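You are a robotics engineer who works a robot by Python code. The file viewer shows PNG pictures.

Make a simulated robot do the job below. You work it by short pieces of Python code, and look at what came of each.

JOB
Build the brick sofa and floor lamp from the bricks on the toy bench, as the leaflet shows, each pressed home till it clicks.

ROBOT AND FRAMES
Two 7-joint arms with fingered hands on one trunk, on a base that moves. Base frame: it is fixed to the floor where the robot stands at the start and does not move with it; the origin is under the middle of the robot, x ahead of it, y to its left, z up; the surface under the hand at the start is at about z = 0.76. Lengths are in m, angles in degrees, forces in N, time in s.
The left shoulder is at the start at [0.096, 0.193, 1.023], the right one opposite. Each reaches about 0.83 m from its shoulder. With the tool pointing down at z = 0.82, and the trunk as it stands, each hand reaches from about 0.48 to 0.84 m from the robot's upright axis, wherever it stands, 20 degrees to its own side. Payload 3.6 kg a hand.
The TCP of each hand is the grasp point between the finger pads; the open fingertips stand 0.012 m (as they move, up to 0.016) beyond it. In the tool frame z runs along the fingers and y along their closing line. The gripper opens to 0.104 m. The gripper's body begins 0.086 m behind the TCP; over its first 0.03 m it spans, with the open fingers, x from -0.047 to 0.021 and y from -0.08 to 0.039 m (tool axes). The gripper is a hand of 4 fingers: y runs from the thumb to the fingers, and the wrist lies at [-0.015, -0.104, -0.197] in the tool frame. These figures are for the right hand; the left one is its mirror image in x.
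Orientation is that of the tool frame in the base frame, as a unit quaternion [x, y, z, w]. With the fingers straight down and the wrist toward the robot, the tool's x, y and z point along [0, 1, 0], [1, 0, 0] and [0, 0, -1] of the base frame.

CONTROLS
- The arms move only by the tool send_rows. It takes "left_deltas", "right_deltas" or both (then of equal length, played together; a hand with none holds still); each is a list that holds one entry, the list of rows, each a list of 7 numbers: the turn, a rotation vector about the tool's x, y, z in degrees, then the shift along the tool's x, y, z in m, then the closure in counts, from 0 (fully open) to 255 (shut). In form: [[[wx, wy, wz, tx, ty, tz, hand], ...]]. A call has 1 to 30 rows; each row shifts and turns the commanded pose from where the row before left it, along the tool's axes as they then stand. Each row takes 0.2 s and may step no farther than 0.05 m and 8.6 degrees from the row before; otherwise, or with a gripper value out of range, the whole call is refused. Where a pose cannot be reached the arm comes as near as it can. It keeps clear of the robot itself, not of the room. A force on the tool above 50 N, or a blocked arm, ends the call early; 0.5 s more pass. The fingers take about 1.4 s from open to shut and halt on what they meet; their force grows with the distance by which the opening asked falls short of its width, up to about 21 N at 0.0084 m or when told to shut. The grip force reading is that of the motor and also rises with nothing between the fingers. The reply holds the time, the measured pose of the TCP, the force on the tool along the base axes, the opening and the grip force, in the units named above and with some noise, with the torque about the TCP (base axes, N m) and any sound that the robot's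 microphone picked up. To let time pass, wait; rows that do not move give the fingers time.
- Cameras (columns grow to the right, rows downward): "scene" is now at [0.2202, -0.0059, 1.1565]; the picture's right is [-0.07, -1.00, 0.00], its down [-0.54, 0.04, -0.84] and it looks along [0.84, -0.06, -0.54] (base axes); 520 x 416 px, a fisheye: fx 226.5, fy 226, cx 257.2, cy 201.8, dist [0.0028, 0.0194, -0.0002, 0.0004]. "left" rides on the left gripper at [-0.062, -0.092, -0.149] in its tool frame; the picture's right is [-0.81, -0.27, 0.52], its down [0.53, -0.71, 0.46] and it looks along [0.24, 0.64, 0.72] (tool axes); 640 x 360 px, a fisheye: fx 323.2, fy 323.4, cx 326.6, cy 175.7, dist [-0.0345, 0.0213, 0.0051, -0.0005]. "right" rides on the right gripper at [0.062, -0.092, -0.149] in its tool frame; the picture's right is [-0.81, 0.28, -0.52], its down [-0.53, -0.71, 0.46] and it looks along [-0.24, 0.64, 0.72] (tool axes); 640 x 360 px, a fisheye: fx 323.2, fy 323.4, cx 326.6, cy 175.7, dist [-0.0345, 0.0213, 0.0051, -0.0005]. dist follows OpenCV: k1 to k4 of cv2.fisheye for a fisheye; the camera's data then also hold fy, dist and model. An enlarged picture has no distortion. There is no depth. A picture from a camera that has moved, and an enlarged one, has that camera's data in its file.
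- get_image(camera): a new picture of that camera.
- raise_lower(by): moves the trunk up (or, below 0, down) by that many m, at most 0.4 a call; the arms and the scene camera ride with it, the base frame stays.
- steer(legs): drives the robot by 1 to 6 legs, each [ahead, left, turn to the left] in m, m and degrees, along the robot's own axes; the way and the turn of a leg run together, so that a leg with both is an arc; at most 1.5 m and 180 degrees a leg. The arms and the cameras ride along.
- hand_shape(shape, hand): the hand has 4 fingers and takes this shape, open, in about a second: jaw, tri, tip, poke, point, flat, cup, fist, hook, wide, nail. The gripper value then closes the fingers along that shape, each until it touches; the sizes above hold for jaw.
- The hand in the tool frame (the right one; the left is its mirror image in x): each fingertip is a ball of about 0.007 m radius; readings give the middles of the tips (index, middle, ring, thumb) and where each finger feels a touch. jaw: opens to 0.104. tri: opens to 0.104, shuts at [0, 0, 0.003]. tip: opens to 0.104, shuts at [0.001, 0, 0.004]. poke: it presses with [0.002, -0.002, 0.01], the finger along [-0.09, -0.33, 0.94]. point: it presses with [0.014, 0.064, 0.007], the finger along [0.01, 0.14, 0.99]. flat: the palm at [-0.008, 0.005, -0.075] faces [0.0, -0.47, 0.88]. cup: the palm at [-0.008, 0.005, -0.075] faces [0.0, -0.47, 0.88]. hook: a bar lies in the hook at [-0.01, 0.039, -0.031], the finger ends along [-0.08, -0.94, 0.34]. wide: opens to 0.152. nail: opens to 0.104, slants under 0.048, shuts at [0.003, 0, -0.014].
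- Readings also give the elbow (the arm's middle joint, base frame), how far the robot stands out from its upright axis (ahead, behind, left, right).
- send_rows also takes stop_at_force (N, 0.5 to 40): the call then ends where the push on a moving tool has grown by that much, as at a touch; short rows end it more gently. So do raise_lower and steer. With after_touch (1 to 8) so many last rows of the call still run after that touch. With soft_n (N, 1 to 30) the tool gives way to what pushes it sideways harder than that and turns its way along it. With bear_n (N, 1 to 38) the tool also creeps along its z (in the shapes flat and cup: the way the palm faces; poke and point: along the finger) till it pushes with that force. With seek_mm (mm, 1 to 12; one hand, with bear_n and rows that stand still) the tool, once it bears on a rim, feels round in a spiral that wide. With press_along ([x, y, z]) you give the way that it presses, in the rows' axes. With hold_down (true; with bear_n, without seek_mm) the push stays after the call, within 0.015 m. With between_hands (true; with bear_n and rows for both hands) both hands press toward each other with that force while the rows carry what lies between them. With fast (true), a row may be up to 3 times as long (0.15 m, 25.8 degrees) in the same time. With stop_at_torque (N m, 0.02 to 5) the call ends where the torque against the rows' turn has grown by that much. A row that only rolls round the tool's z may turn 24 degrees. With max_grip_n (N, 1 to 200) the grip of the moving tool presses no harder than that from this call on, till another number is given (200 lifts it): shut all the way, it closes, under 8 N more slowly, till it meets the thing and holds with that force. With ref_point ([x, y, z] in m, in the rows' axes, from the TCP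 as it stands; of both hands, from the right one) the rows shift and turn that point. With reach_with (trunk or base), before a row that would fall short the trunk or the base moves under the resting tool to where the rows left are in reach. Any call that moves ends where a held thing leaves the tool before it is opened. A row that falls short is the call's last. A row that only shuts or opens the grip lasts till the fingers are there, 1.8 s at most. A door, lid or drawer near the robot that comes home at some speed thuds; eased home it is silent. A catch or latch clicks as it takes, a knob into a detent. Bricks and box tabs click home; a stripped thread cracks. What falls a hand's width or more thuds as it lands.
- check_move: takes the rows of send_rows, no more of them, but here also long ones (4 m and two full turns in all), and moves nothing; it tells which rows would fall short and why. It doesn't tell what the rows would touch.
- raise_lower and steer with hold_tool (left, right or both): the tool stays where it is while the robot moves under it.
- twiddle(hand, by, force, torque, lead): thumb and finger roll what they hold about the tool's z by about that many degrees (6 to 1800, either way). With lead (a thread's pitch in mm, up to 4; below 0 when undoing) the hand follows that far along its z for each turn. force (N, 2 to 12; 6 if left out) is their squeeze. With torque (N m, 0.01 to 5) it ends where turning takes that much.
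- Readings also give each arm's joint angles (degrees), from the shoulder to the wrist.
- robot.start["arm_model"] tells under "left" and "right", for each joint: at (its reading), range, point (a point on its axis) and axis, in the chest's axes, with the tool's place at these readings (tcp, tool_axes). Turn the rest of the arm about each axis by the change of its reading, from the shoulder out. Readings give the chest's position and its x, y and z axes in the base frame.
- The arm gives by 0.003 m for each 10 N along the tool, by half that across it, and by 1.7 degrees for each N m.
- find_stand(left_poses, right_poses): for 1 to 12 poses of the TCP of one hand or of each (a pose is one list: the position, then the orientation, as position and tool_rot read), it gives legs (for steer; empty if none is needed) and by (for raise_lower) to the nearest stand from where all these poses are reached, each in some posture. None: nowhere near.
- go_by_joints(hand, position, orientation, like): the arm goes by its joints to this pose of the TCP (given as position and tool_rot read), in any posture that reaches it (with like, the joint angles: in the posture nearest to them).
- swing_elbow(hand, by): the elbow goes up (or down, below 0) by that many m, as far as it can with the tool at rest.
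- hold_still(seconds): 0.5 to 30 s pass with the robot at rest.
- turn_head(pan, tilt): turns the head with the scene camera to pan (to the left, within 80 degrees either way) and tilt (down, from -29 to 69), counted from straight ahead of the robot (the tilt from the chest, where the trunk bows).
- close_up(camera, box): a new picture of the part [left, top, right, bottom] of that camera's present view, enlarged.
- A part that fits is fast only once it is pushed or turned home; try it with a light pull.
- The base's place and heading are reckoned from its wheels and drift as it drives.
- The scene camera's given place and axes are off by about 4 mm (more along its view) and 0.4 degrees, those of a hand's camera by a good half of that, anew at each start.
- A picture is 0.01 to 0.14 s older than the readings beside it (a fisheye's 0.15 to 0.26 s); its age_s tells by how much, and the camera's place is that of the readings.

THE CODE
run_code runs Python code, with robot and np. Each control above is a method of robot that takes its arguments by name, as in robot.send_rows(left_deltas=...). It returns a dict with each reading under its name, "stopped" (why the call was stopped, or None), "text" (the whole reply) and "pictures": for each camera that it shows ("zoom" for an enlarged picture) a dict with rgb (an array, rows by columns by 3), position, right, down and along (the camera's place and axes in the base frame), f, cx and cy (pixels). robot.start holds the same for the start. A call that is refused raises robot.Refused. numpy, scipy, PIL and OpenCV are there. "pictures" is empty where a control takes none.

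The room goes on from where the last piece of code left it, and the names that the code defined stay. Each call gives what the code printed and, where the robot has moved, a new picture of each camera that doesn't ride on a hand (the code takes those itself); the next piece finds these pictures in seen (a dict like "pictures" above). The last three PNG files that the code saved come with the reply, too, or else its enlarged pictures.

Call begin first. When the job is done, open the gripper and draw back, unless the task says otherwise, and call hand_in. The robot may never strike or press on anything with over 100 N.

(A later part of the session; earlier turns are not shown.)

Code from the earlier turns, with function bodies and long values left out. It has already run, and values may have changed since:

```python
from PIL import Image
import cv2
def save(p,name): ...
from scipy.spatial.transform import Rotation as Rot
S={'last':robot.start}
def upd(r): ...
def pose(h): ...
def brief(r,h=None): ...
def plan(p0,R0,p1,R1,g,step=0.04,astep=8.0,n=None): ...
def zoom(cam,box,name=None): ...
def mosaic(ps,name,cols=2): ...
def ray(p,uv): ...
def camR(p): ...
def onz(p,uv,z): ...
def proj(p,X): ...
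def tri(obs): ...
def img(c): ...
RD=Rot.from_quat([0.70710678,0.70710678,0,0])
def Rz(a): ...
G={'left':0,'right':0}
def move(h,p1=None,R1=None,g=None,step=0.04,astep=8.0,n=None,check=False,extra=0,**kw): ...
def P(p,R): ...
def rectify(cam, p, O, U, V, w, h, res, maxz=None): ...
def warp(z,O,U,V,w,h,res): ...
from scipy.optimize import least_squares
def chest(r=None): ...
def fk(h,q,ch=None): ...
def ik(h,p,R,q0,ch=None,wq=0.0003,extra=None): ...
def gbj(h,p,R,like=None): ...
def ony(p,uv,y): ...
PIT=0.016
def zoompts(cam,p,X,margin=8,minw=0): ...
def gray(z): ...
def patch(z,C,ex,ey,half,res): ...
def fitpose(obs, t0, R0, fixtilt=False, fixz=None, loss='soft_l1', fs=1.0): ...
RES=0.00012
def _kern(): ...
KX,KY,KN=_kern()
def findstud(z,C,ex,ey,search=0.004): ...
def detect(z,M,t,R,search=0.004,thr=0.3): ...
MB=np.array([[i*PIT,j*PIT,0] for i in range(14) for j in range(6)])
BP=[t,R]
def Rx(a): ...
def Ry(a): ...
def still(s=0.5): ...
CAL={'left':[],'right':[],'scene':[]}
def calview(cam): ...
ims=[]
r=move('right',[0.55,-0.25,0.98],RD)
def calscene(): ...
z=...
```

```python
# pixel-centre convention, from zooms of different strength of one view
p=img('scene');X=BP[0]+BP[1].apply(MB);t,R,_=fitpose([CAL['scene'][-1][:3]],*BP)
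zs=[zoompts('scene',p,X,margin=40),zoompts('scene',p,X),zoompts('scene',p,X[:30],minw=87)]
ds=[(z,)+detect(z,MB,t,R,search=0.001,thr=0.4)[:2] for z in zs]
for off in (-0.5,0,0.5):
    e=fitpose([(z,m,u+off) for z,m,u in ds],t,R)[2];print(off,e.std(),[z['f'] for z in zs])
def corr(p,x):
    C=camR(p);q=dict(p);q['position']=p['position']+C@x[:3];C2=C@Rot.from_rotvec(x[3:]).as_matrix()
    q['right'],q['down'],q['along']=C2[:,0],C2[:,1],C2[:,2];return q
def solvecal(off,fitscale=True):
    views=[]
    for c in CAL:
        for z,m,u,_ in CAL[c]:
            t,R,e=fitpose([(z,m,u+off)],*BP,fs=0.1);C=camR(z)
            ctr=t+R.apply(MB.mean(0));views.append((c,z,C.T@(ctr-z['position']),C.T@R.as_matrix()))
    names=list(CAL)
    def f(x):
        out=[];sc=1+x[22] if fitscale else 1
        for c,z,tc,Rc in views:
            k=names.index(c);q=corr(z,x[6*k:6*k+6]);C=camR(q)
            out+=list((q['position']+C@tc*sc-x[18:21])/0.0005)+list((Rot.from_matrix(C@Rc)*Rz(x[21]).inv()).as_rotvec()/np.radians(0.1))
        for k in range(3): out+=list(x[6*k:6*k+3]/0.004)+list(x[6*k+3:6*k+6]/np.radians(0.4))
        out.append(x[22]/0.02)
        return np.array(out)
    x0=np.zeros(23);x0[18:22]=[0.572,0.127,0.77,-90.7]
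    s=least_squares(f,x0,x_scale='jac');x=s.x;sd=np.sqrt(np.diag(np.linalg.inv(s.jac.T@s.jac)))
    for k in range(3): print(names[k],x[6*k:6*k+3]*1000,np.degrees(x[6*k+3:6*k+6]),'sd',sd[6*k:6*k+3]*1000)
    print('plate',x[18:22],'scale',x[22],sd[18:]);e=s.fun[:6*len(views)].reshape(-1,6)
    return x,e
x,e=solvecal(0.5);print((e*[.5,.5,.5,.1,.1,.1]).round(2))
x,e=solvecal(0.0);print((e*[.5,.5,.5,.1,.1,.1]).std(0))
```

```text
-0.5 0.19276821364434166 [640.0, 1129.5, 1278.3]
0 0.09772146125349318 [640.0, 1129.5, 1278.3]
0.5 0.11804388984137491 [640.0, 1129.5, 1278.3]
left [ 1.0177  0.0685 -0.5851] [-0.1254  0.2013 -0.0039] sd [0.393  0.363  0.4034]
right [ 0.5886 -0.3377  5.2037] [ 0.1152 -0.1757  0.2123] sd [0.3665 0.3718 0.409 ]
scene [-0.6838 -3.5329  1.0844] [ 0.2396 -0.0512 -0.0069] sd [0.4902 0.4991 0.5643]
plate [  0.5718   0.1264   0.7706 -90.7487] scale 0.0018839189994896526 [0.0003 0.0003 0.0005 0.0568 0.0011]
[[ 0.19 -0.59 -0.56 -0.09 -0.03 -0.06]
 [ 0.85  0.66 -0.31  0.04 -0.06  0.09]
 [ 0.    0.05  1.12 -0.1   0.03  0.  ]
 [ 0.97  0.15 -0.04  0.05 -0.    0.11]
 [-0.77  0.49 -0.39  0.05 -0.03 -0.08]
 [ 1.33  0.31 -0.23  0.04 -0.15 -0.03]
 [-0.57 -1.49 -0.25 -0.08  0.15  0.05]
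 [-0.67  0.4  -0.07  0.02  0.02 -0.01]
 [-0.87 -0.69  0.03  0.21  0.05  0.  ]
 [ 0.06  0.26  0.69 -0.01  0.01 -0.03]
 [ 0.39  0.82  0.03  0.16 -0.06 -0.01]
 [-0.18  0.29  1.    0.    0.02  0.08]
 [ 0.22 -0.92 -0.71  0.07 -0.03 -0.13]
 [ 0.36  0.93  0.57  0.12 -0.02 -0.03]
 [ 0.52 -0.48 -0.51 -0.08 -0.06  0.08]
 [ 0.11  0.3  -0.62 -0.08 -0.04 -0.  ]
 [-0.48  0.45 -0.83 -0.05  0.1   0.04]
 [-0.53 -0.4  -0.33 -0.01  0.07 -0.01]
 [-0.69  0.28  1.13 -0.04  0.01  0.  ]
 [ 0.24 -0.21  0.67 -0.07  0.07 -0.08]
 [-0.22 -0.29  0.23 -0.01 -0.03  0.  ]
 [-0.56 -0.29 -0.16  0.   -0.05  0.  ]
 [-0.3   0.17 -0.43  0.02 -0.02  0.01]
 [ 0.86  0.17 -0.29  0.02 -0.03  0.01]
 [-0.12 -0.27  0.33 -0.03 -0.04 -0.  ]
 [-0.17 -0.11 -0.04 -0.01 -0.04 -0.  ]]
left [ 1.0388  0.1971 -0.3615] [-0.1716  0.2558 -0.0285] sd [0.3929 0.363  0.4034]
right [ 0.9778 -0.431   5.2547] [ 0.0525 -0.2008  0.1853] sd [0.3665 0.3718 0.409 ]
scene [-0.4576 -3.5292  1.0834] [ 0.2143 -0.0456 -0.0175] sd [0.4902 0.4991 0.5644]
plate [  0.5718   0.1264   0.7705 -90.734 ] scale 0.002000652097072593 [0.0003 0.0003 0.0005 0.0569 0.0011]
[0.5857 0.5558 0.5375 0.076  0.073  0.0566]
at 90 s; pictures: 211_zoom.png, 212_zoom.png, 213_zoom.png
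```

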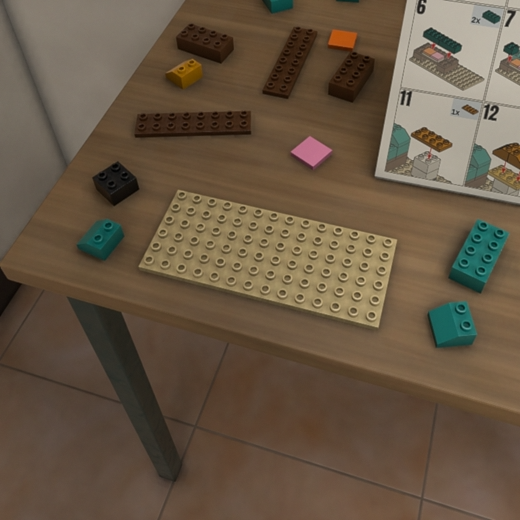

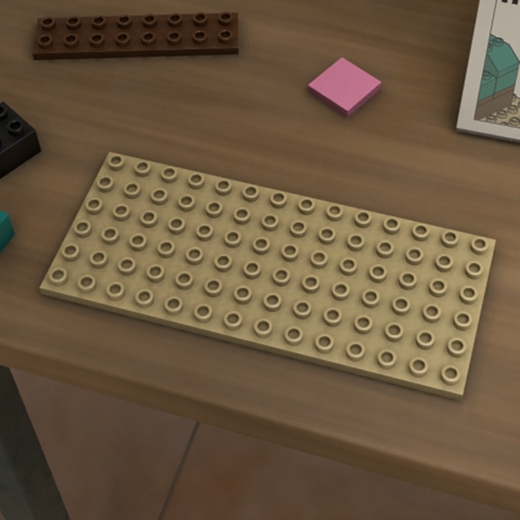

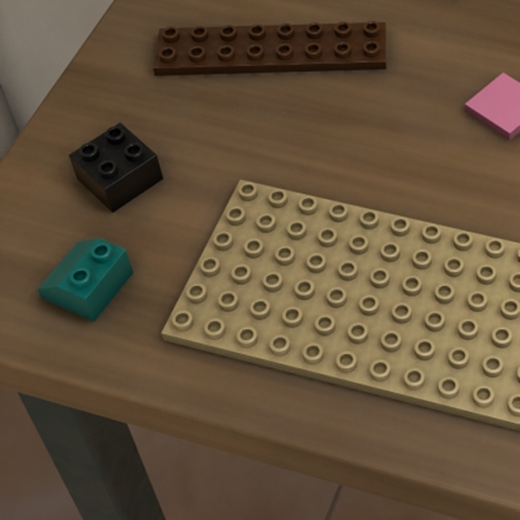

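```python
x,e=solvecal(0.25,False)
CX={c:x[6*k:6*k+6].copy() for k,c in enumerate(CAL)}
BP=[x[18:21]-Rz(x[21]).apply(MB.mean(0)),Rz(x[21])]
def img(c): 
    p=corr(robot.get_image(camera=c)['pictures'][c],CX[c]);p['cam']=c;return p
def zoom(cam,box,name=None):
    p=corr(robot.close_up(camera=cam,box=[int(x) for x in box])['pictures']['zoom'],CX[cam]);p['cx']-=0.25;p['cy']-=0.25;p['cam']=cam
    if name: save(p,name)
    return p
# side-on rectification of the plate's front face and of a stud
p=img('scene');z=zoompts('scene',p,BP[0]+BP[1].apply(MB[:24]),minw=87)
m,u,s=detect(z,MB,*BP,search=0.003,thr=0.5);t,R,e=fitpose([(z,m,u)],*BP,fs=0.1,fixtilt=True);print(t,BP[0],e.std())
ex,ey=R.apply([1,0,0]),R.apply([0,1,0]);ez=np.array([0,0,1.])
a=warp(z,t-0.008*ey-0.012*ex+0.004*ez,ex,-ez,0.04,0.02,0.00004)
b=warp(z,t-0.00465*ey-0.012*ex+0.004*ez,ex,-ez,0.04,0.02,0.00004)
for im in (a,b):
    for k in range(0,20): cv2.line(im,(0,int(k*25)),(30 if k%4 else 60,int(k*25)),(255,0,0),1)
mosaic([a,b],'a.png',2)
```

```text
left [ 1.1866  0.1271 -0.465 ] [-0.1466  0.2307 -0.014 ] sd [0.3827 0.3629 0.4033]
right [ 0.7496 -0.2929  5.2568] [ 0.0826 -0.1878  0.2003] sd [0.366  0.3681 0.4087]
scene [-0.5929 -3.493   1.7128] [ 0.2281 -0.046  -0.0096] sd [0.4897 0.4983 0.4407]
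plate [  0.5716   0.1263   0.771  -90.7442] scale 0.0 [0.0003 0.0003 0.0005 0.0569 0.02  ]
[0.5322 0.2303 0.7715] [0.5329 0.2308 0.771 ] 0.031165364842183806
at 90 s; pictures: a.png
```

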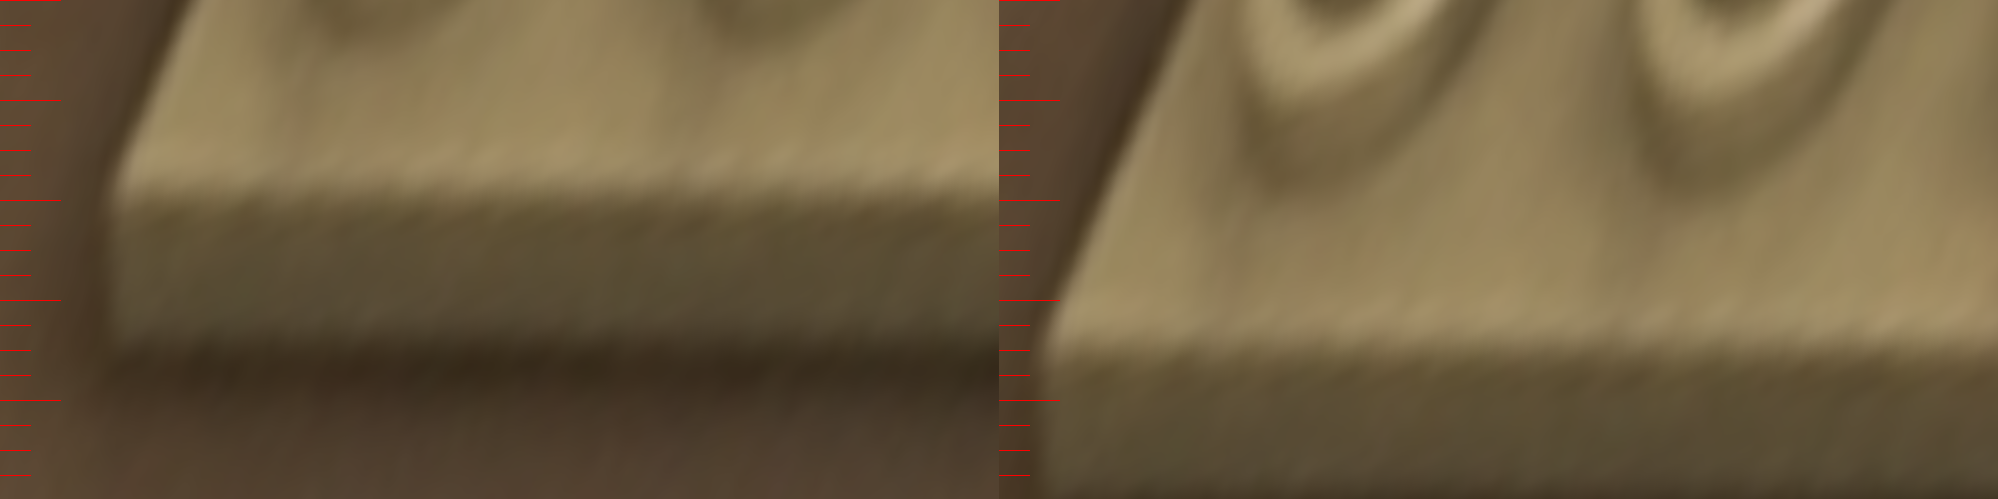

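```python
ZT=0.7606;HS=0.004
TYPES={'b24':(4,2,0.0192),'b22':(2,2,0.0192),'p28':(8,2,0.0064),'p24':(4,2,0.0064),'t22':(2,2,0.0064),'s22':(2,2,0.0192),'base':(14,6,0.0064)}
def studs(ty):
    nx,ny,H=TYPES[ty]
    if ty=='t22': return np.zeros((0,3))
    M=np.array([[(i-(nx-1)/2)*PIT,(j-(ny-1)/2)*PIT,H+HS] for i in range(nx) for j in range(ny)])
    return M[M[:,0]<0] if ty=='s22' else M   # slope falls toward +x
LIP=0.0034
def mesh(ty):
    nx,ny,H=TYPES[ty];a=nx*PIT/2-0.0001;b=ny*PIT/2-0.0001
    prof=[(-a,0),(a,0),(a,LIP),(0,H),(-a,H)] if ty=='s22' else [(-a,0),(a,0),(a,H),(-a,H)]
    n=len(prof);V=np.array([[x,-b,z] for x,z in prof]+[[x,b,z] for x,z in prof])
    F=[list(range(n)),list(range(2*n-1,n-1,-1))]+[[i,i+n,(i+1)%n+n,(i+1)%n] for i in range(n)]
    c=V.mean(0);N=[]
    for f in F:
        nn=np.cross(V[f[1]]-V[f[0]],V[f[2]]-V[f[1]]);nn/=np.linalg.norm(nn)
        N.append(nn if nn@(V[f[0]]-c)>0 else -nn)
    return V,F,N
def visedges(ty,t,R,cam):
    V,F,N=mesh(ty);c=R.inv().apply(cam-t);E={}
    for f,nn in zip(F,N):
        d=c-V[f].mean(0)
        if nn@d/np.linalg.norm(d)>0.03:
            for k in range(len(f)): E.setdefault(tuple(sorted((f[k],f[(k+1)%len(f)]))),[]).append(V[f].mean(0))
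    return [(V[i],V[j],cs) for (i,j),cs in E.items()]
def overlay(z,items,scale=1,gain=1.0):
    im=np.clip(z['rgb'].astype(float)*gain,0,255).astype(np.uint8)
    if scale!=1: im=cv2.resize(im,None,fx=scale,fy=scale,interpolation=cv2.INTER_CUBIC)
    def pl(X,col):
        u=((proj(z,X)+0.5)*scale-0.5)*16
        if np.isfinite(u).all() and abs(u).max()<1e6: cv2.polylines(im,[u.round().astype(np.int32)],False,col,1,cv2.LINE_AA,4)
    an=np.linspace(0,2*np.pi,25);circ=np.stack([np.cos(an),np.sin(an),0*an],1)*0.003
    for it in items:
        ty,t,R=it[:3];col=it[3] if len(it)>3 else (255,0,0)
        for a,b,_ in visedges(ty,t,R,z['position']): pl(t+R.apply(a+np.linspace(0,1,8)[:,None]*(b-a)),col)
        for m in studs(ty): pl(t+R.apply(m+circ),col)
    return im
def scoremap(z,C,ex,ey,half):
    a,_=patch(z,C,ex,ey,half+0.0056,RES);a=cv2.GaussianBlur(a,(0,0),1.0)
    gx=cv2.Sobel(a,cv2.CV_32F,1,0)/8;gy=cv2.Sobel(a,cv2.CV_32F,0,1)/8;s=1/(np.hypot(gx,gy)+0.02)
    return cv2.matchTemplate(gx*s,KX,cv2.TM_CCORR)+cv2.matchTemplate(gy*s,KY,cv2.TM_CCORR)
def coarse(z,ty,t,R,rng=0.02,yaws=None):
    M=studs(ty);half=np.hypot(*abs(M[:,:2]).max(0))+rng+0.002
    ex,ey=R.apply([1,0,0]),R.apply([0,1,0]);c=scoremap(z,t+R.apply([0,0,M[0,2]]),ex,ey,half)
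    c=cv2.dilate(np.clip(c,0,None)**2,np.ones((9,9)));n=(c.shape[0]-1)//2;k=int(rng/RES);best=(-1,)
    for yw in (yaws if yaws is not None else np.arange(-90,90,1.0)):
        Q=(Rz(yw).apply(M)[:,:2]/RES).round().astype(int)
        acc=sum(c[n+q[1]-k:n+q[1]+k+1:3,n+q[0]-k:n+q[0]+k+1:3] for q in Q)
        acc=cv2.GaussianBlur(acc,(0,0),1);iy,ix=np.unravel_index(acc.argmax(),acc.shape)
        if acc[iy,ix]>best[0]: best=(acc[iy,ix],yw,(ix*3-k)*RES,(iy*3-k)*RES)
    return t+best[2]*ex+best[3]*ey,R*Rz(best[1]),best[0]/len(M)
def corners(ty,t,R): return t+R.apply(mesh(ty)[0])
def yawof(R): v=R.apply([1,0,0]);return float(np.degrees(np.arctan2(v[1],v[0])))
PC={}
def locate(name,cam,p=None,rng=0.02,yaws=None):
    ty,t,R=PC[name];p=p or img(cam);nx,ny,H=TYPES[ty];h=nx*PIT/2+rng*0.7
    z=zoompts(cam,p,t+np.array([[a,b,0.01] for a in (-h,h) for b in (-h,h)]),margin=2,minw=p['rgb'].shape[1]/6)
    if ty!='t22':
        t,R,sc=coarse(z,ty,t,R,rng,yaws)
        m,u,s=detect(z,studs(ty),t,R,search=0.0015,thr=0.3)
        if len(m)>=2:
            t,R,e=fitpose([(z,m,u)],t,R,fixtilt=True,fixz=t[2],fs=0.3);print(name,t,round(yawof(R),1),len(m),round(float(sc),2),round(float(e.std()),2))
        else: print(name,'not found',sc)
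    PC[name]=[ty,t,R];return z
upd(robot.turn_head(pan=5,tilt=45));still();sc=img('scene');Image.fromarray(cv2.resize(sc['rgb'][130:300,130:400],None,fx=4,fy=4,interpolation=cv2.INTER_CUBIC)).save('a.png')
```

```text
at 91 s; pictures: scene, a.png
```

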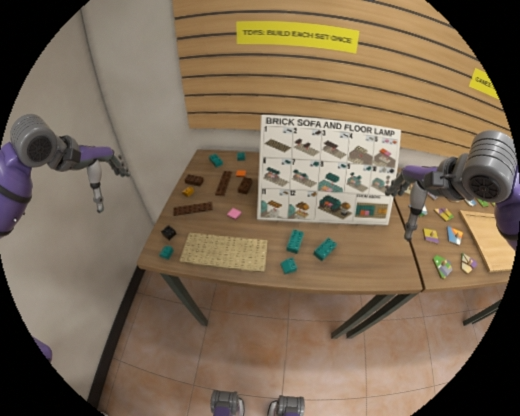

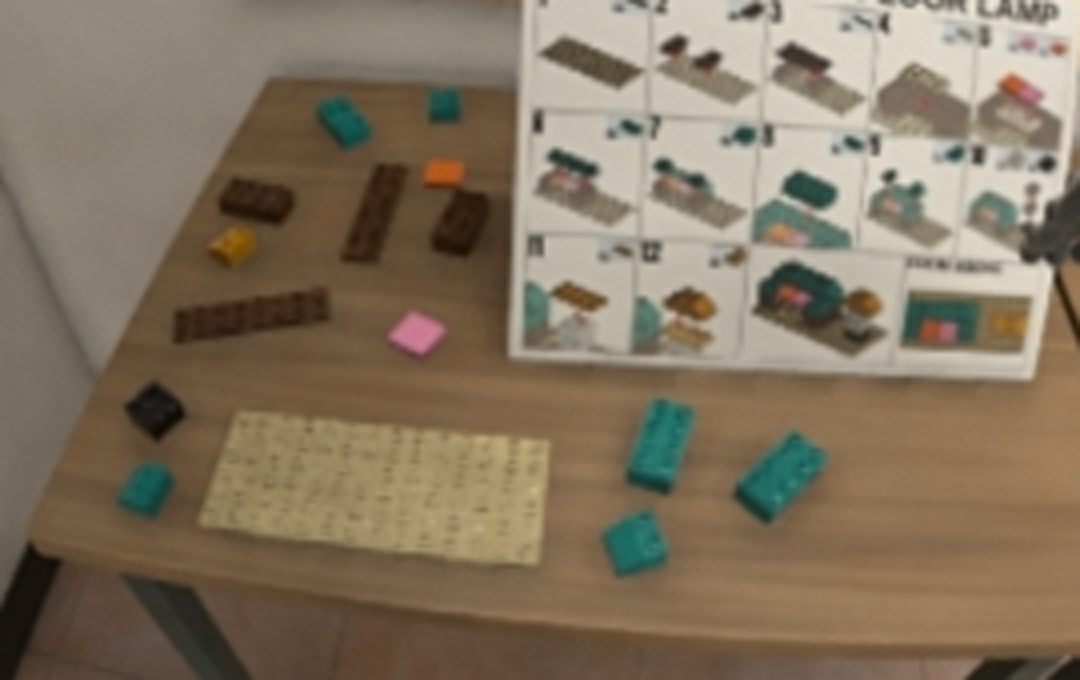

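```python
init={'brownA':('b24',(257,197),-80),'brownB':('b24',(462,220),0),'plateA':('p28',(252,312),-60),'plateB':('p28',(376,212),0),'pink':('t22',(417,332),40),'orange':('t22',(444,172),0),
'tealA':('b24',(661,440),0),'tealB':('b24',(782,472),-45),'tealC':('b24',(344,118),45),'t22A':('b22',(444,101),0),'black':('b22',(155,406),0),'tslA':('s22',(147,486),90),'tslB':('s22',(636,540),120),'yslA':('s22',(232,243),100)}
ims=[]
for n,(ty,uv,yw) in init.items():
    X=onz(sc,[130+uv[0]/4-0.4,130+uv[1]/4-0.4],ZT+TYPES[ty][2]);X[2]=ZT;PC[n]=[ty,X,Rz(yw)]
    z=locate(n,'scene',sc,rng=0.012,yaws=np.arange(-50,50,1.) if ty=='s22' else None);ims.append(overlay(z,[PC[n]],gain=1.5)[100:420,100:420])
mosaic(ims,'a.png',5)
```

```text
brownA [0.8485 0.2904 0.7606] -101.8 8 0.56 0.08
brownB [0.8344 0.1019 0.7606] -11.7 8 0.69 0.09
plateA [0.7163 0.2564 0.7606] -72.5 16 0.67 0.09
plateB [0.8507 0.1802 0.7606] -2.0 16 0.66 0.06
tealA [ 0.6176 -0.0624  0.7606] -16.4 8 0.87 0.03
tealB [ 0.5964 -0.1442  0.7606] -42.9 8 0.87 0.03
tealC [0.9772 0.2396 0.7606] 38.7 8 0.46 0.07
t22A [1.0113 0.1423 0.7606] -81.2 4 0.46 0.1
black [0.6096 0.2996 0.7606] -29.7 4 0.78 0.04
tslA [0.5444 0.2863 0.7606] 79.2 2 0.79 0.02
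tslB [ 0.5397 -0.0449  0.7606] 110.6 2 0.9 0.02
yslA [0.7912 0.2971 0.7606] 62.3 2 0.59 0.07
at 91 s; pictures: a.png
```

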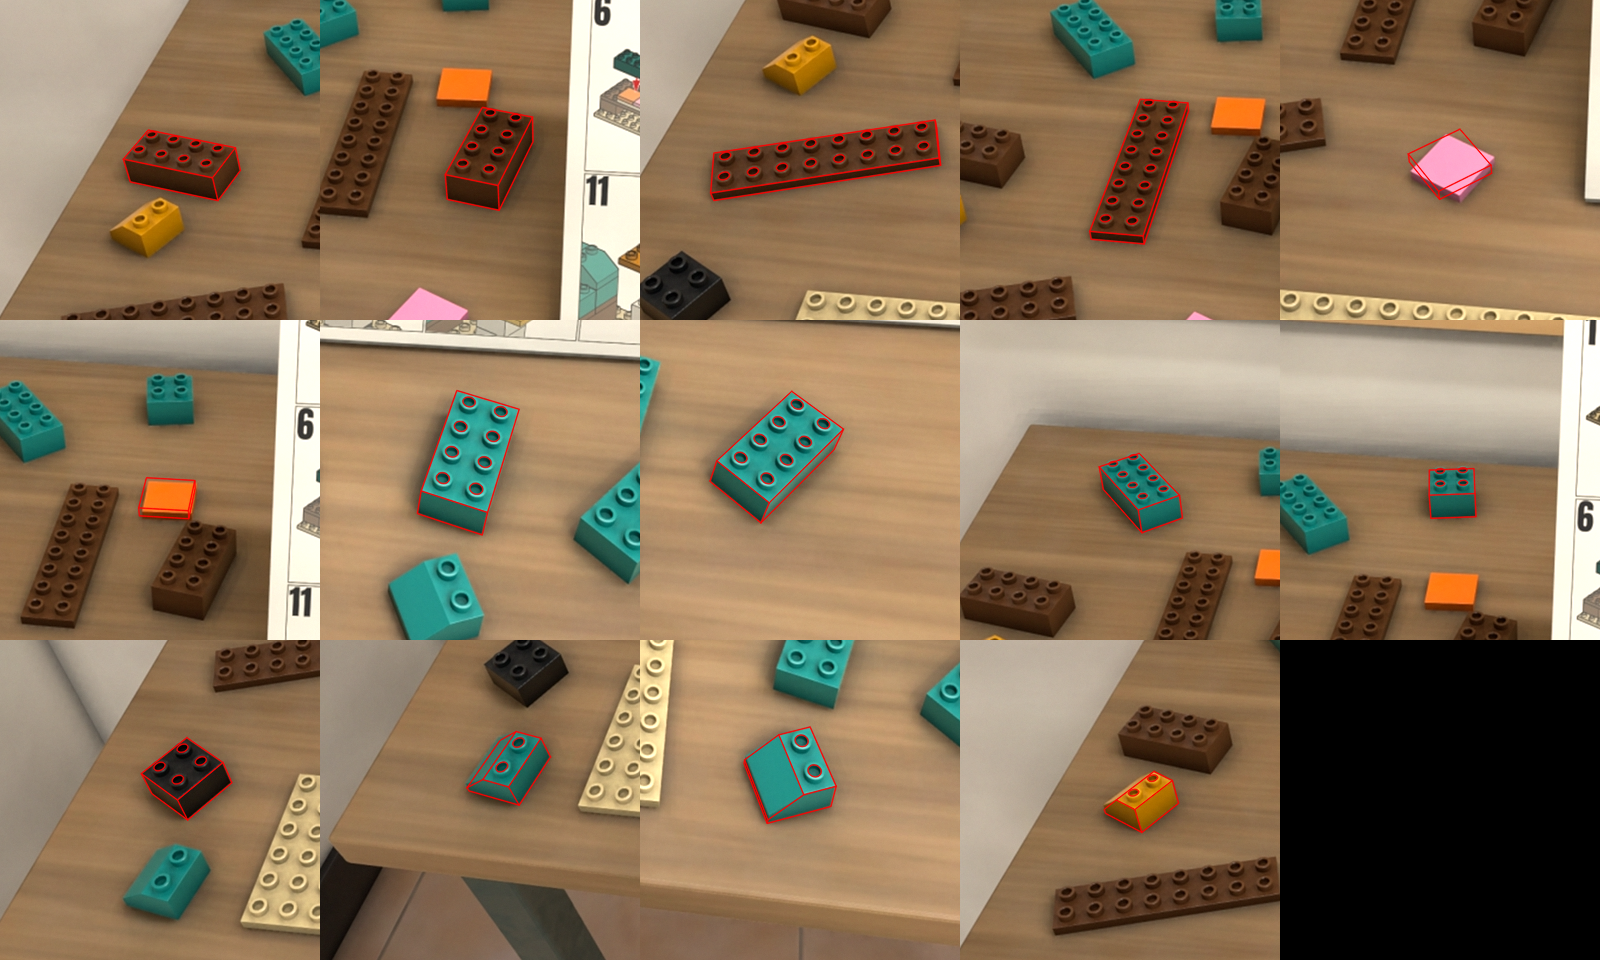

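```python
def logrgb(z):
    if 'lr' not in z: z['lr']=np.log(cv2.GaussianBlur(z['rgb'].astype(np.float32),(0,0),0.9)+14)
    return z['lr']
def samp(im,uv):
    sh=uv.shape[:-1];u=uv.reshape(1,-1,2).astype(np.float32)
    return cv2.remap(im,u[...,0],u[...,1],cv2.INTER_LINEAR,borderMode=cv2.BORDER_REPLICATE).reshape(*sh,-1)
def chroma(c): return c-c.mean(-1,keepdims=True)
def edgeobs(z,ty,t,R,search,col=None,ctol=0.3,gmin=0.025):
    out=[];L=logrgb(z);H,W=L.shape[:2]
    pxm=z['f']/((t-z['position'])@z['along'])
    k=max(2.5,search*pxm);ss=np.arange(-k,k+0.01,0.5)
    for a,b,cs in visedges(ty,t,R,z['position']):
        n=int(np.linalg.norm(b-a)/0.0012);fr=np.linspace(0.08,0.92,max(n,3));M=a+fr[:,None]*(b-a)
        u=proj(z,t+R.apply(M));d=u[-1]-u[0]
        if np.linalg.norm(d)<6: continue
        d/=np.linalg.norm(d);nn=np.array([-d[1],d[0]])
        if (proj(z,t+R.apply(cs[0]))[0]-u.mean(0))@nn>0: nn=-nn
        base=u[:,None,:]+ss[None,:,None]*nn
        pr=sum(samp(L,base+nn*0.7+d*w)-samp(L,base-nn*0.7+d*w) for w in (-2,-1,0,1,2))/5
        g=np.linalg.norm(pr,axis=2)/1.7
        if col is not None:
            ci=np.linalg.norm(chroma(samp(L,base-nn*3))-col,axis=2)<ctol
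            co=np.linalg.norm(chroma(samp(L,base+nn*3))-col,axis=2)<ctol
            g2=g*(ci&co if len(cs)==2 else ci)
        else: g2=g
        g2=g2*np.exp(-0.5*(ss/k/1.2)**2)
        for i in range(len(M)):
            j=g2[i].argmax()
            if 0<j<len(ss)-1 and g2[i,j]>gmin and 2<u[i,0]<W-3 and 2<u[i,1]<H-3:
                den=g[i,j-1]-2*g[i,j]+g[i,j+1]
                if den>=0: continue
                o=np.clip(0.5*(g[i,j-1]-g[i,j+1])/den,-1,1)
                out.append([*M[i],*(u[i]+(ss[j]+0.5*o)*nn),*nn])
    return np.array(out).reshape(-1,7)
def facecol(z,ty,t,R):
    nx,ny,H=TYPES[ty]
    M=np.array([[a,b,H] for a in ((-0.004,-0.002,-0.012) if ty=='s22' else (-0.002,0,0.002)) for b in (-0.002,0,0.002)])
    return np.median(chroma(samp(logrgb(z),proj(z,t+R.apply(M)))),0)
def refine(zs,ty,t,R,fixtilt=False,fixz=None,searches=(0.003,0.0015,0.0007,0.0005),ws=3.0,edges=True,cols=None,tiltsd=None,sthr=0.45,ctol=0.3):
    for se in searches:
        E=[];Sd=[]
        for k,z in enumerate(zs):
            col=cols[k] if cols else facecol(z,ty,t,R)
            E.append(edgeobs(z,ty,t,R,se,col,ctol) if edges else np.zeros((0,7)))
            Sd.append(detect(z,studs(ty),t,R,search=max(se,0.001),thr=sthr)[:2])
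        def un(x):
            tt=t+x[:3];rv=x[3:].copy();RR=R
            if fixtilt: rv[:2]=0;RR=Rz(yawof(R))
            if fixz is not None: tt=np.array([tt[0],tt[1],fixz])
            return tt,Rot.from_rotvec(rv)*RR
        def f(x):
            tt,RR=un(x);o=[]
            for z,e,(m,u) in zip(zs,E,Sd):
                if len(e): o.append(((proj(z,tt+RR.apply(e[:,:3]))-e[:,3:5])*e[:,5:7]).sum(1))
                if len(m): o.append(ws*(proj(z,tt+RR.apply(m))-u).ravel())
            o.append(x[:3]/0.02);o.append(x[3:]/0.3)
            if tiltsd: o.append(RR.apply([0,0,1])[:2]/np.radians(tiltsd))
            return np.concatenate(o)
        s=least_squares(f,np.zeros(6),loss='cauchy',f_scale=max(0.6,se*1200),x_scale=[.001]*3+[.02]*3)
        t,R=un(s.x)
    e=s.fun[:-6];info=dict(ne=[len(x) for x in E],ns=[len(m) for m,u in Sd],med=round(float(np.median(abs(e))),2),inl=round(float((abs(e)<1).mean()),2),E=E)
    return t,R,info
def pinfo(i): return {k:v for k,v in i.items() if k!='E'}
ims=[]
for n,yw in (('pink',60),('orange',5)):
    PC[n][2]=Rz(yw);z=locate(n,'scene',sc);ty,t,R=PC[n]
    t,R,i=refine([z],ty,t,R,True,ZT,searches=(0.005,0.003,0.0015,0.0007));print(n,t,yawof(R),pinfo(i));PC[n]=[ty,t,R];ims.append(overlay(z,[PC[n]],scale=2)[320:720,320:720])
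for n in ('tslB','tealA'):
    z=locate(n,'scene',sc,yaws=[0]);ty,t,R=PC[n]
    t,R,i=refine([z],ty,t,R,searches=(0.0015,0.0007));print(n,t,R.as_euler('xyz',degrees=True),pinfo(i));ims.append(overlay(z,[[ty,t,R]],scale=2)[320:720,320:720])
mosaic(ims,'a.png',4)
```

```text
pink [0.7081 0.1199 0.7606] 63.35140708410555 {'ne': [169], 'ns': [0], 'med': 0.31, 'inl': 0.85}
orange [0.9067 0.1284 0.7606] 2.1319384146324274 {'ne': [135], 'ns': [0], 'med': 0.66, 'inl': 0.74}
tslB [ 0.5398 -0.0448  0.7606] 110.6 2 0.89 0.01
tslB [ 0.543  -0.0446  0.755 ] [ -0.6918  -1.9133 110.5719] {'ne': [154], 'ns': [2], 'med': 0.24, 'inl': 0.99}
tealA [ 0.6176 -0.0624  0.7606] -16.3 8 0.87 0.04
tealA [ 0.6217 -0.063   0.7553] [  0.2961  -0.6432 -16.3716] {'ne': [208], 'ns': [8], 'med': 0.43, 'inl': 0.92}
at 91 s; pictures: a.png
```

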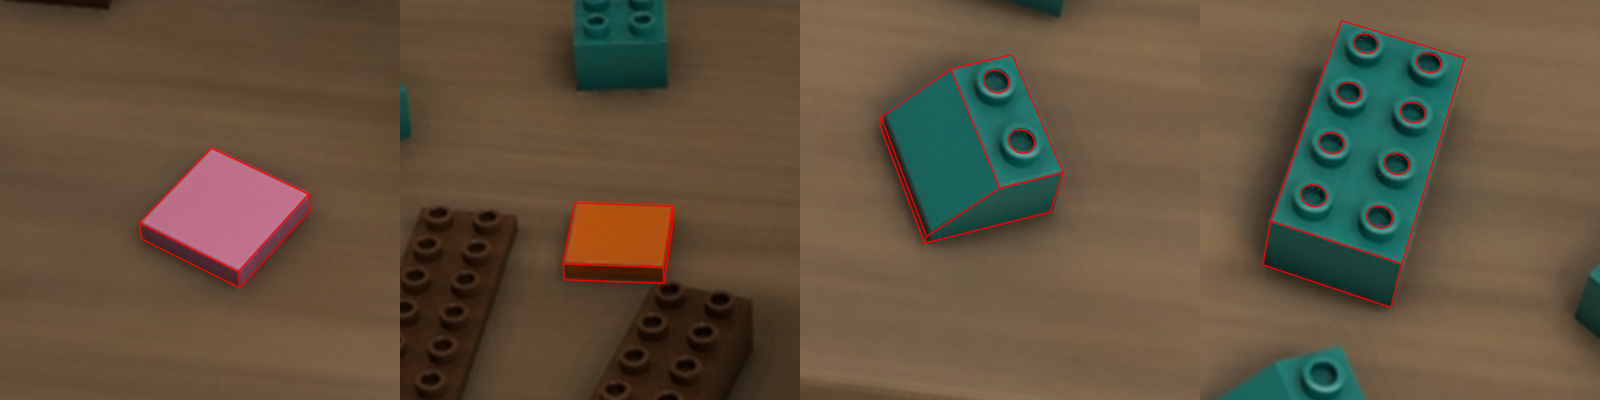

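```python
def grip(h,g,n=1,**kw):
    G[h]=g;return upd(robot.send_rows(**{h+'_deltas':[[[0,0,0,0,0,0,g]]*n]},**kw))
def shape(h,s):
    G[h]=0;return upd(robot.hand_shape(shape=s,hand=h))
r=move('left',[0.6,0.2,0.95],Rz(-80)*RD)
r=move('right',[0.55,-0.1,0.9],Rz(40)*RD)
ims=[];TIPS={}
for s in ('jaw','tri','tip','nail'):
    shape('left',s)
    for g in (0,100,140,160,177,200,255):
        r=grip('left',g,2);TIPS[s,g]=np.array(r['left_fingertips']);print(s,g,r['left_grip_width'],r['left_grasp_force'],r['left_fingertips'])
        if g==177:
            still();p=img('scene');c=pose('left')[0]
            ims.append(zoompts('scene',p,[c+[0,0,0.02]],minw=87));
mosaic(ims,'a.png',4)
```

```text
jaw 0 0.1038 0.0 [[-0.0064, 0.0579, 0.0029], [0.011, 0.0592, 0.0039], [0.0283, 0.0599, 0.0], [0.0004, -0.0581, 0.0022]]
jaw 100 0.0619 0.0 [[-0.0057, 0.0389, 0.0044], [0.0117, 0.038, 0.0041], [0.0274, 0.0403, 0.0003], [-0.0005, -0.0395, 0.0031]]
jaw 140 0.0466 0.0 [[-0.0059, 0.0308, 0.0039], [0.0111, 0.0308, 0.0039], [0.0269, 0.0313, 0.0003], [0.0005, -0.0322, 0.0033]]
jaw 160 0.0392 0.0 [[-0.0061, 0.0261, 0.0047], [0.0111, 0.0275, 0.0042], [0.0278, 0.0272, -0.0007], [0.0003, -0.026, 0.002]]
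jaw 177 0.0292 0.0 [[-0.0059, 0.0234, 0.0036], [0.0107, 0.0229, 0.0043], [0.0274, 0.0231, -0.0002], [0.0007, -0.0229, 0.0027]]
jaw 200 0.0214 0.2 [[-0.0061, 0.0182, 0.0033], [0.0112, 0.0183, 0.0036], [0.0272, 0.0192, -0.0002], [-0.0002, -0.0185, 0.0031]]
jaw 255 0.0 20.6 [[-0.0015, 0.0056, 0.0042], [0.0113, 0.002, 0.0031], [0.0267, 0.0024, -0.0006], [0.0013, -0.0016, 0.0018]]
tri 0 0.0983 0.2 [[-0.0087, 0.0587, 0.0028], [0.009, 0.0598, 0.0037], [0.0249, -0.0068, -0.0549], [-0.0002, -0.0587, 0.002]]
tri 100 0.0625 0.1 [[-0.0091, 0.0391, 0.0038], [0.0086, 0.0392, 0.0045], [0.0249, -0.0068, -0.0549], [-0.0001, -0.0386, 0.0036]]
tri 140 0.046 0.0 [[-0.0093, 0.0304, 0.0039], [0.0087, 0.0299, 0.0038], [0.0249, -0.0068, -0.0549], [-0.0004, -0.0294, 0.0034]]
tri 160 0.0377 0.1 [[-0.0093, 0.0255, 0.0025], [0.0097, 0.0243, 0.003], [0.0247, -0.0076, -0.0554], [-0.0001, -0.0243, 0.0022]]
tri 177 0.0319 0.0 [[-0.0091, 0.0237, 0.0034], [0.0087, 0.0231, 0.0045], [0.0247, -0.0076, -0.0554], [-0.0003, -0.0243, 0.0029]]
tri 200 0.0225 0.1 [[-0.0091, 0.018, 0.0037], [0.0094, 0.0178, 0.0033], [0.0249, -0.0066, -0.055], [0.0007, -0.0194, 0.0024]]
tri 255 0.0 21.1 [[-0.0077, 0.0028, 0.0039], [0.0087, 0.002, 0.0035], [0.025, -0.0068, -0.0567], [0.0001, -0.0034, 0.0015]]
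tip 0 0.0952 0.1 [[-0.0013, 0.0553, 0.0033], [0.0095, -0.004, -0.0467], [0.0244, -0.0066, -0.056], [-0.0001, -0.06, 0.0017]]
tip 100 0.0632 0.0 [[-0.0003, 0.0391, 0.0039], [0.0095, -0.004, -0.0467], [0.0244, -0.0066, -0.056], [0.0003, -0.0399, 0.0026]]
tip 140 0.0468 0.0 [[0.0004, 0.0301, 0.0045], [0.0095, -0.004, -0.0467], [0.0251, -0.0073, -0.055], [0.0001, -0.0313, 0.0042]]
tip 160 0.0404 0.0 [[-0.0004, 0.0272, 0.0033], [0.0095, -0.004, -0.0467], [0.025, -0.007, -0.0564], [-0.0004, -0.0262, 0.0027]]
tip 177 0.0328 0.0 [[-0.0011, 0.0221, 0.0029], [0.0095, -0.004, -0.0467], [0.0254, -0.0078, -0.0543], [0.0001, -0.0233, 0.0031]]
tip 200 0.0223 0.0 [[0.0007, 0.0169, 0.0037], [0.0095, -0.004, -0.0467], [0.0254, -0.0078, -0.0543], [0.0, -0.0178, 0.0027]]
tip 255 0.0 21.1 [[-0.0025, 0.002, 0.004], [0.0087, -0.0045, -0.0497], [0.0248, -0.0071, -0.0579], [0.0002, -0.0064, 0.0028]]
nail 0 0.0979 0.2 [[0.0002, 0.0578, 0.0032], [0.0094, -0.0037, -0.0473], [0.0249, -0.0069, -0.0557], [-0.0001, -0.0596, 0.0024]]
nail 100 0.0627 0.1 [[0.0002, 0.0378, -0.0029], [0.0094, -0.0037, -0.0473], [0.0249, -0.0069, -0.0557], [0.0015, -0.0389, -0.004]]
nail 140 0.0466 0.0 [[-0.0013, 0.0297, -0.0141], [0.0094, -0.0037, -0.0473], [0.0249, -0.0069, -0.0557], [-0.002, -0.0305, -0.0137]]
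nail 160 0.038 0.0 [[-0.0023, 0.0263, -0.0143], [0.0094, -0.0037, -0.0473], [0.0245, -0.0069, -0.0567], [-0.0015, -0.0267, -0.015]]
nail 177 0.0306 0.1 [[-0.0023, 0.0228, -0.0141], [0.0094, -0.0037, -0.0473], [0.0249, -0.0073, -0.0547], [-0.0024, -0.0232, -0.015]]
nail 200 0.0224 0.0 [[-0.0022, 0.0178, -0.0146], [0.0094, -0.0037, -0.0473], [0.0247, -0.0065, -0.0562], [-0.0017, -0.0194, -0.0151]]
nail 255 0.0001 20.4 [[-0.0035, 0.003, -0.0143], [0.0094, -0.0038, -0.0497], [0.0255, -0.0064, -0.0581], [-0.003, -0.0065, -0.0148]]
at 134 s; pictures: scene
```

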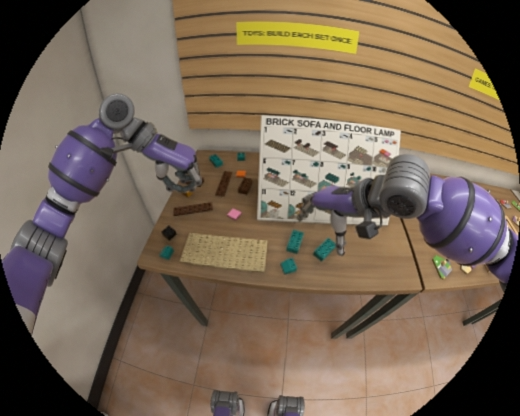

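View /workdir/runs/start0/a.png

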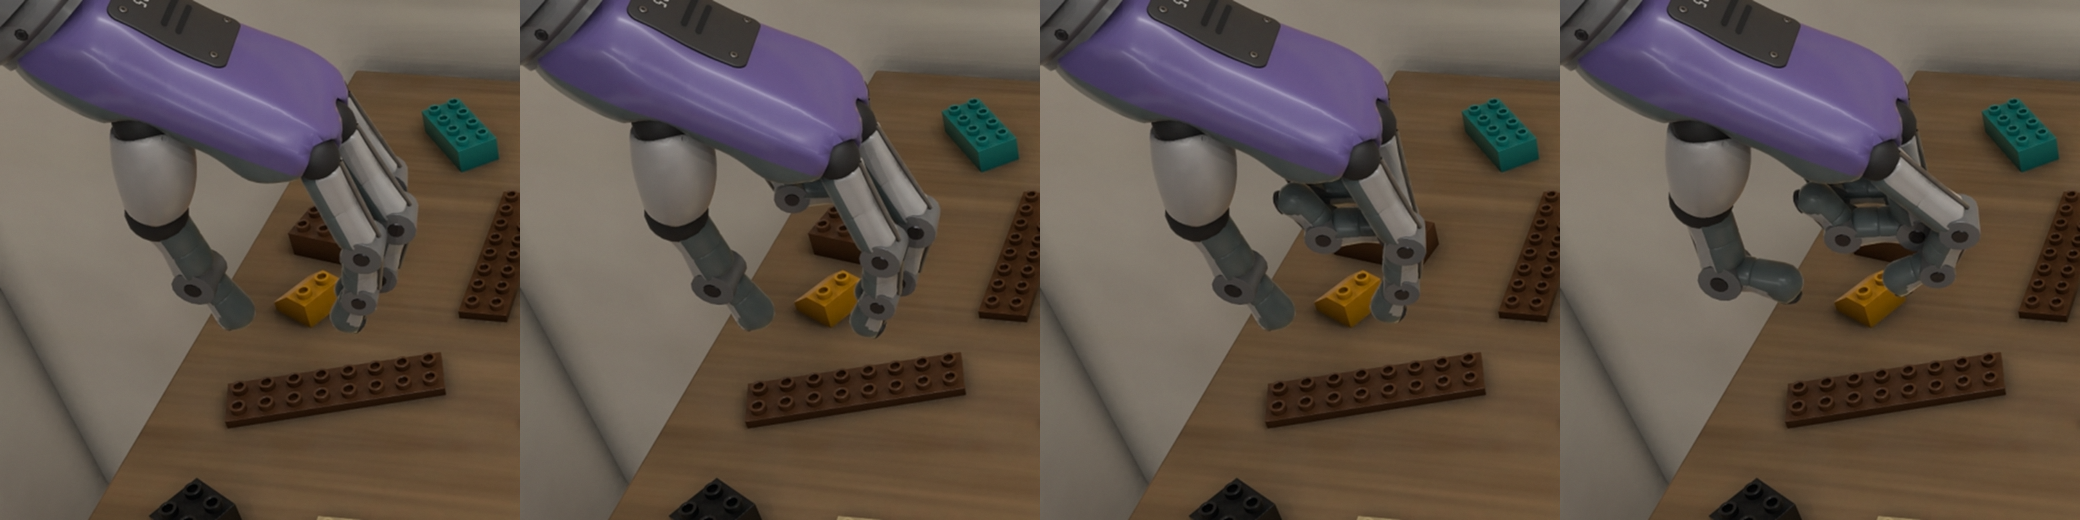

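```python
def mosaic(ps,name,cols=2):
    ims=[p['rgb'] if isinstance(p,dict) else p for p in ps]
    h=max(i.shape[0] for i in ims);w=max(i.shape[1] for i in ims)
    cols=min(cols,len(ims));rows=int(np.ceil(len(ims)/cols))
    M=np.zeros((h*rows,w*cols,3),np.uint8)
    for k,i in enumerate(ims): M[(k//cols)*h:(k//cols)*h+i.shape[0],(k%cols)*w:(k%cols)*w+i.shape[1]]=i
    s=1990/max(M.shape[:2])
    if s<1: M=cv2.resize(M,None,fx=s,fy=s,interpolation=cv2.INTER_AREA)
    Image.fromarray(M).save(name)
shape('left','tri');shape('right','tri')
r=move('right',[0.52,-0.36,1.0],RD)
t=move('left',[0.76,0.33,1.0],Rz(-35)*RD*Rot.from_euler('x',-15,degrees=True),check=True)
if 'every' in t['text']: r=move('left',[0.76,0.33,1.0],Rz(-35)*RD*Rot.from_euler('x',-15,degrees=True))
still();L4=img('left');sc=img('scene')
zl=zoom('left',[350,30,640,320]);zs=zoom('scene',[250,100,410,240])
save(zl,'a.png');save(zs,'b.png');save(L4,'c.png')
```

```text
every row is in reach
left fingertips at the last pose, as now bent (base frame): [[0.803, 0.293, 1.013], [0.814, 0.305, 1.013], [0.759, 0.364, 1.053], [0.715, 0.364, 0.985]]
at 140 s; pictures: scene, a.png, b.png, c.png
```

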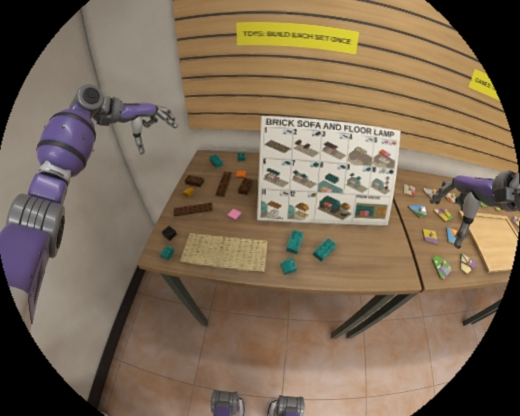

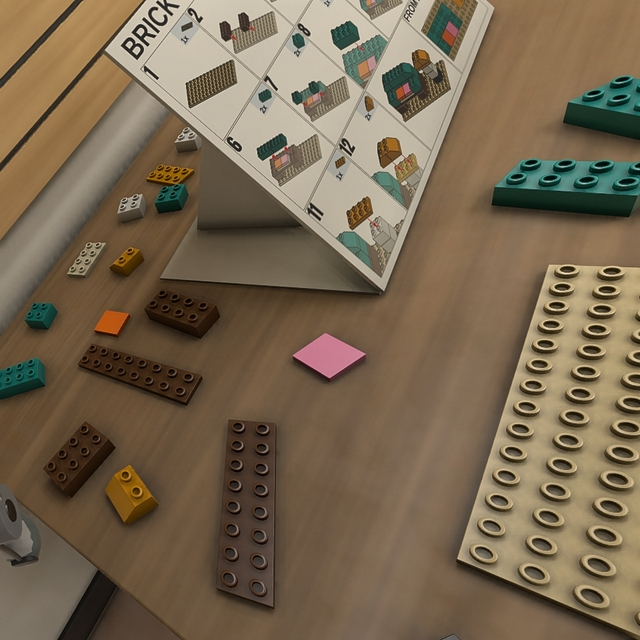

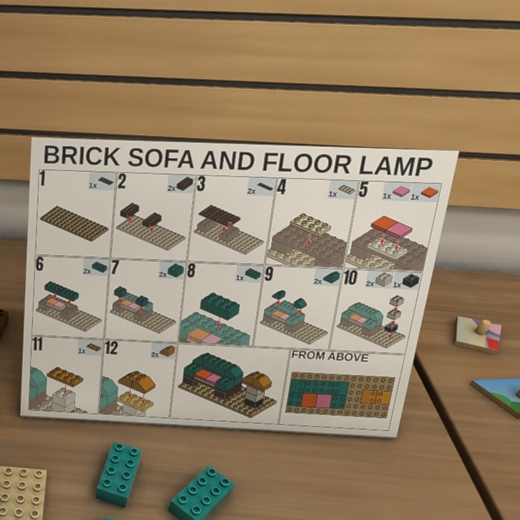

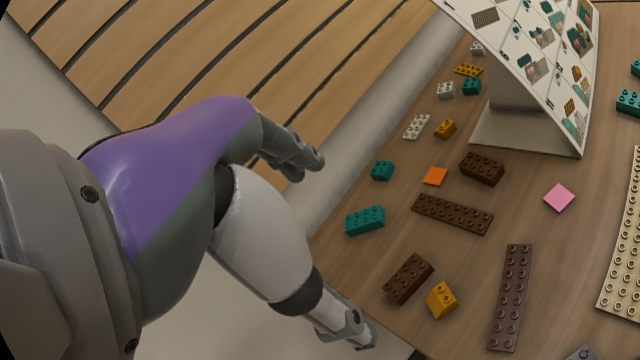

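```python
LTL,_=a=tri([(zl,[106,47]),(zs,[31,137])]);print(a)
LBL,_=a=tri([(zl,[386,289]),(zs,[21,414])]);print(a)
print('foot back left',onz(zl,[161,279],ZT+0.002),'rib',onz(zl,[[197,229],[300,226]],ZT+0.002))
LBR=onz(zs,[397,436],LBL[2]);LTR=onz(zs,[460,151],LTL[2]);print(LBR,LTR)
init={'white1':('b22',(188,134),0),'yplate':('p24',(170,173),0),'white2':('b22',(131,202),0),'t22B':('b22',(171,193),0),'tan':('p24',(87,258),90),'yslB':('s22',(127,256),200)}
ims=[]
for n,(ty,uv,yw) in init.items():
    X=onz(zl,uv,ZT+TYPES[ty][2]);X[2]=ZT;PC[n]=[ty,X,Rz(yw)]
    z=locate(n,'left',L4,rng=0.012,yaws=np.arange(-90,90,1.) if ty=='s22' else None);ims.append(overlay(z,[PC[n]],gain=1.5)[160:480,160:480])
mosaic(ims,'a.png',6)
print('wall/table',onz(zl,[[170,112],[100,200],[10,315]],ZT))
```

```text
(array([0.8405, 0.0508, 1.027 ]), [array([0.4, 0.4]), array([ 0. , -0.5])])
(array([0.6913, 0.0471, 0.7683]), [array([0., 0.]), array([ 0., -0.])])
foot back left [0.8827 0.052  0.7626] rib [[ 0.8768 -0.0331  0.7626]
 [ 0.7733 -0.0349  0.7626]]
[ 0.6975 -0.3717  0.7683] [ 0.8453 -0.3688  1.027 ]
white1 [ 0.9652 -0.2235  0.7606] -3.2 3 0.71 0.01
yplate [ 0.9666 -0.1482  0.7606] -20.7 8 1.01 0.05
white2 [ 0.9853 -0.0714  0.7606] -71.1 4 1.05 0.05
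t22B [ 0.9323 -0.0864  0.7606] -81.3 4 1.06 0.05
tan [1.0078 0.0282 0.7606] 91.2 8 1.06 0.04
yslB [0.9251 0.0359 0.7606] 164.4 2 0.98 0.07
wall/table [[ 1.0552 -0.3399  0.7606]
 [ 1.0685 -0.1094  0.7606]
 [ 1.0803  0.1471  0.7606]]
at 144 s; pictures: a.png
```

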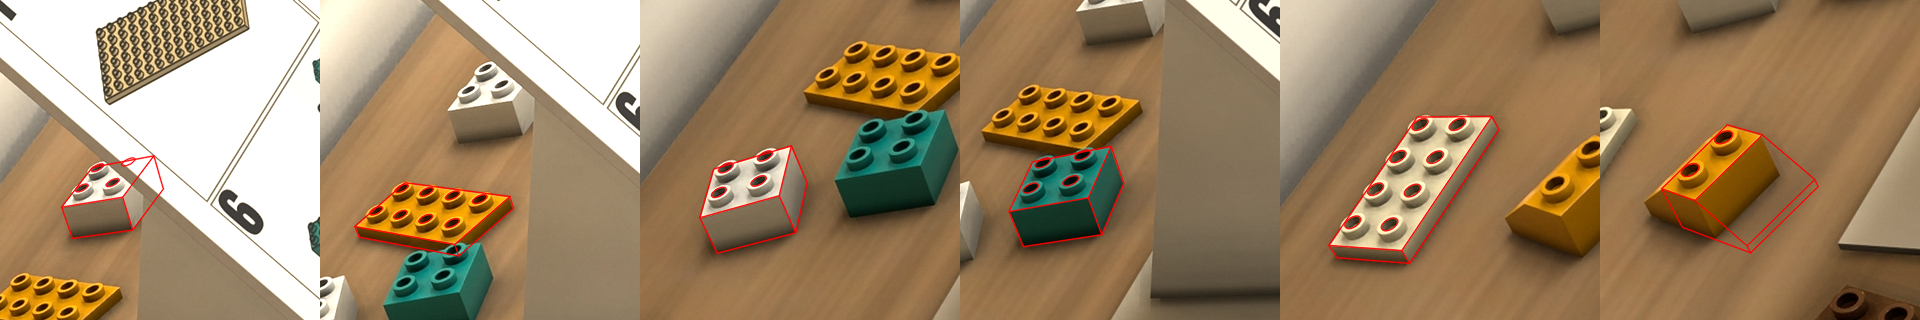

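```python
ty,t,R=PC['yslB'];PC['yslB']=[ty,t+R.apply([-0.016,0,0]),R*Rz(180)]
r=move('left',[0.70,0.12,1.08],Rz(-50)*RD);upd(robot.turn_head(pan=25,tilt=25));r=still();print(r['left_joint angles'])
sc=img('scene');p,R,pts=fk('left',r['left_joint angles'])
def circ3(z,im,X,rad,col=(0,255,0),scale=1):
    d=X-z['position'];d/=np.linalg.norm(d);a=np.cross(d,[0,0,1.]);a/=np.linalg.norm(a);b=np.cross(d,a);an=np.linspace(0,2*np.pi,40)[:,None]
    u=proj(z,X+rad*(np.cos(an)*a+np.sin(an)*b))*scale;cv2.polylines(im,[(u*16).astype(np.int32)],False,col,1,cv2.LINE_AA,4)
im=cv2.resize(sc['rgb'],None,fx=3,fy=3,interpolation=cv2.INTER_CUBIC)
E,Wr=pts[3],pts[5]
for f,rad in ((0,0.06),(0.25,0.06),(0.5,0.06),(0.75,0.05),(1,0.045)): circ3(sc,im,E+(Wr-E)*f,rad,scale=3)
for f,rad in ((0.25,0.04),(0.5,0.04)): circ3(sc,im,Wr+R.apply([0,0.6,0.8])*0.22*f,rad,scale=3)
circ3(sc,im,p+R.apply([-0.062,-0.092,-0.149]),0.02,(255,0,0),3)
Image.fromarray(im[100:1100,0:1200]).save('a.png')
```

```text
[105.3, 25.6, -37.4, 74.3, 70.2, -92.9, -14.4]
at 150 s; pictures: scene, a.png
```

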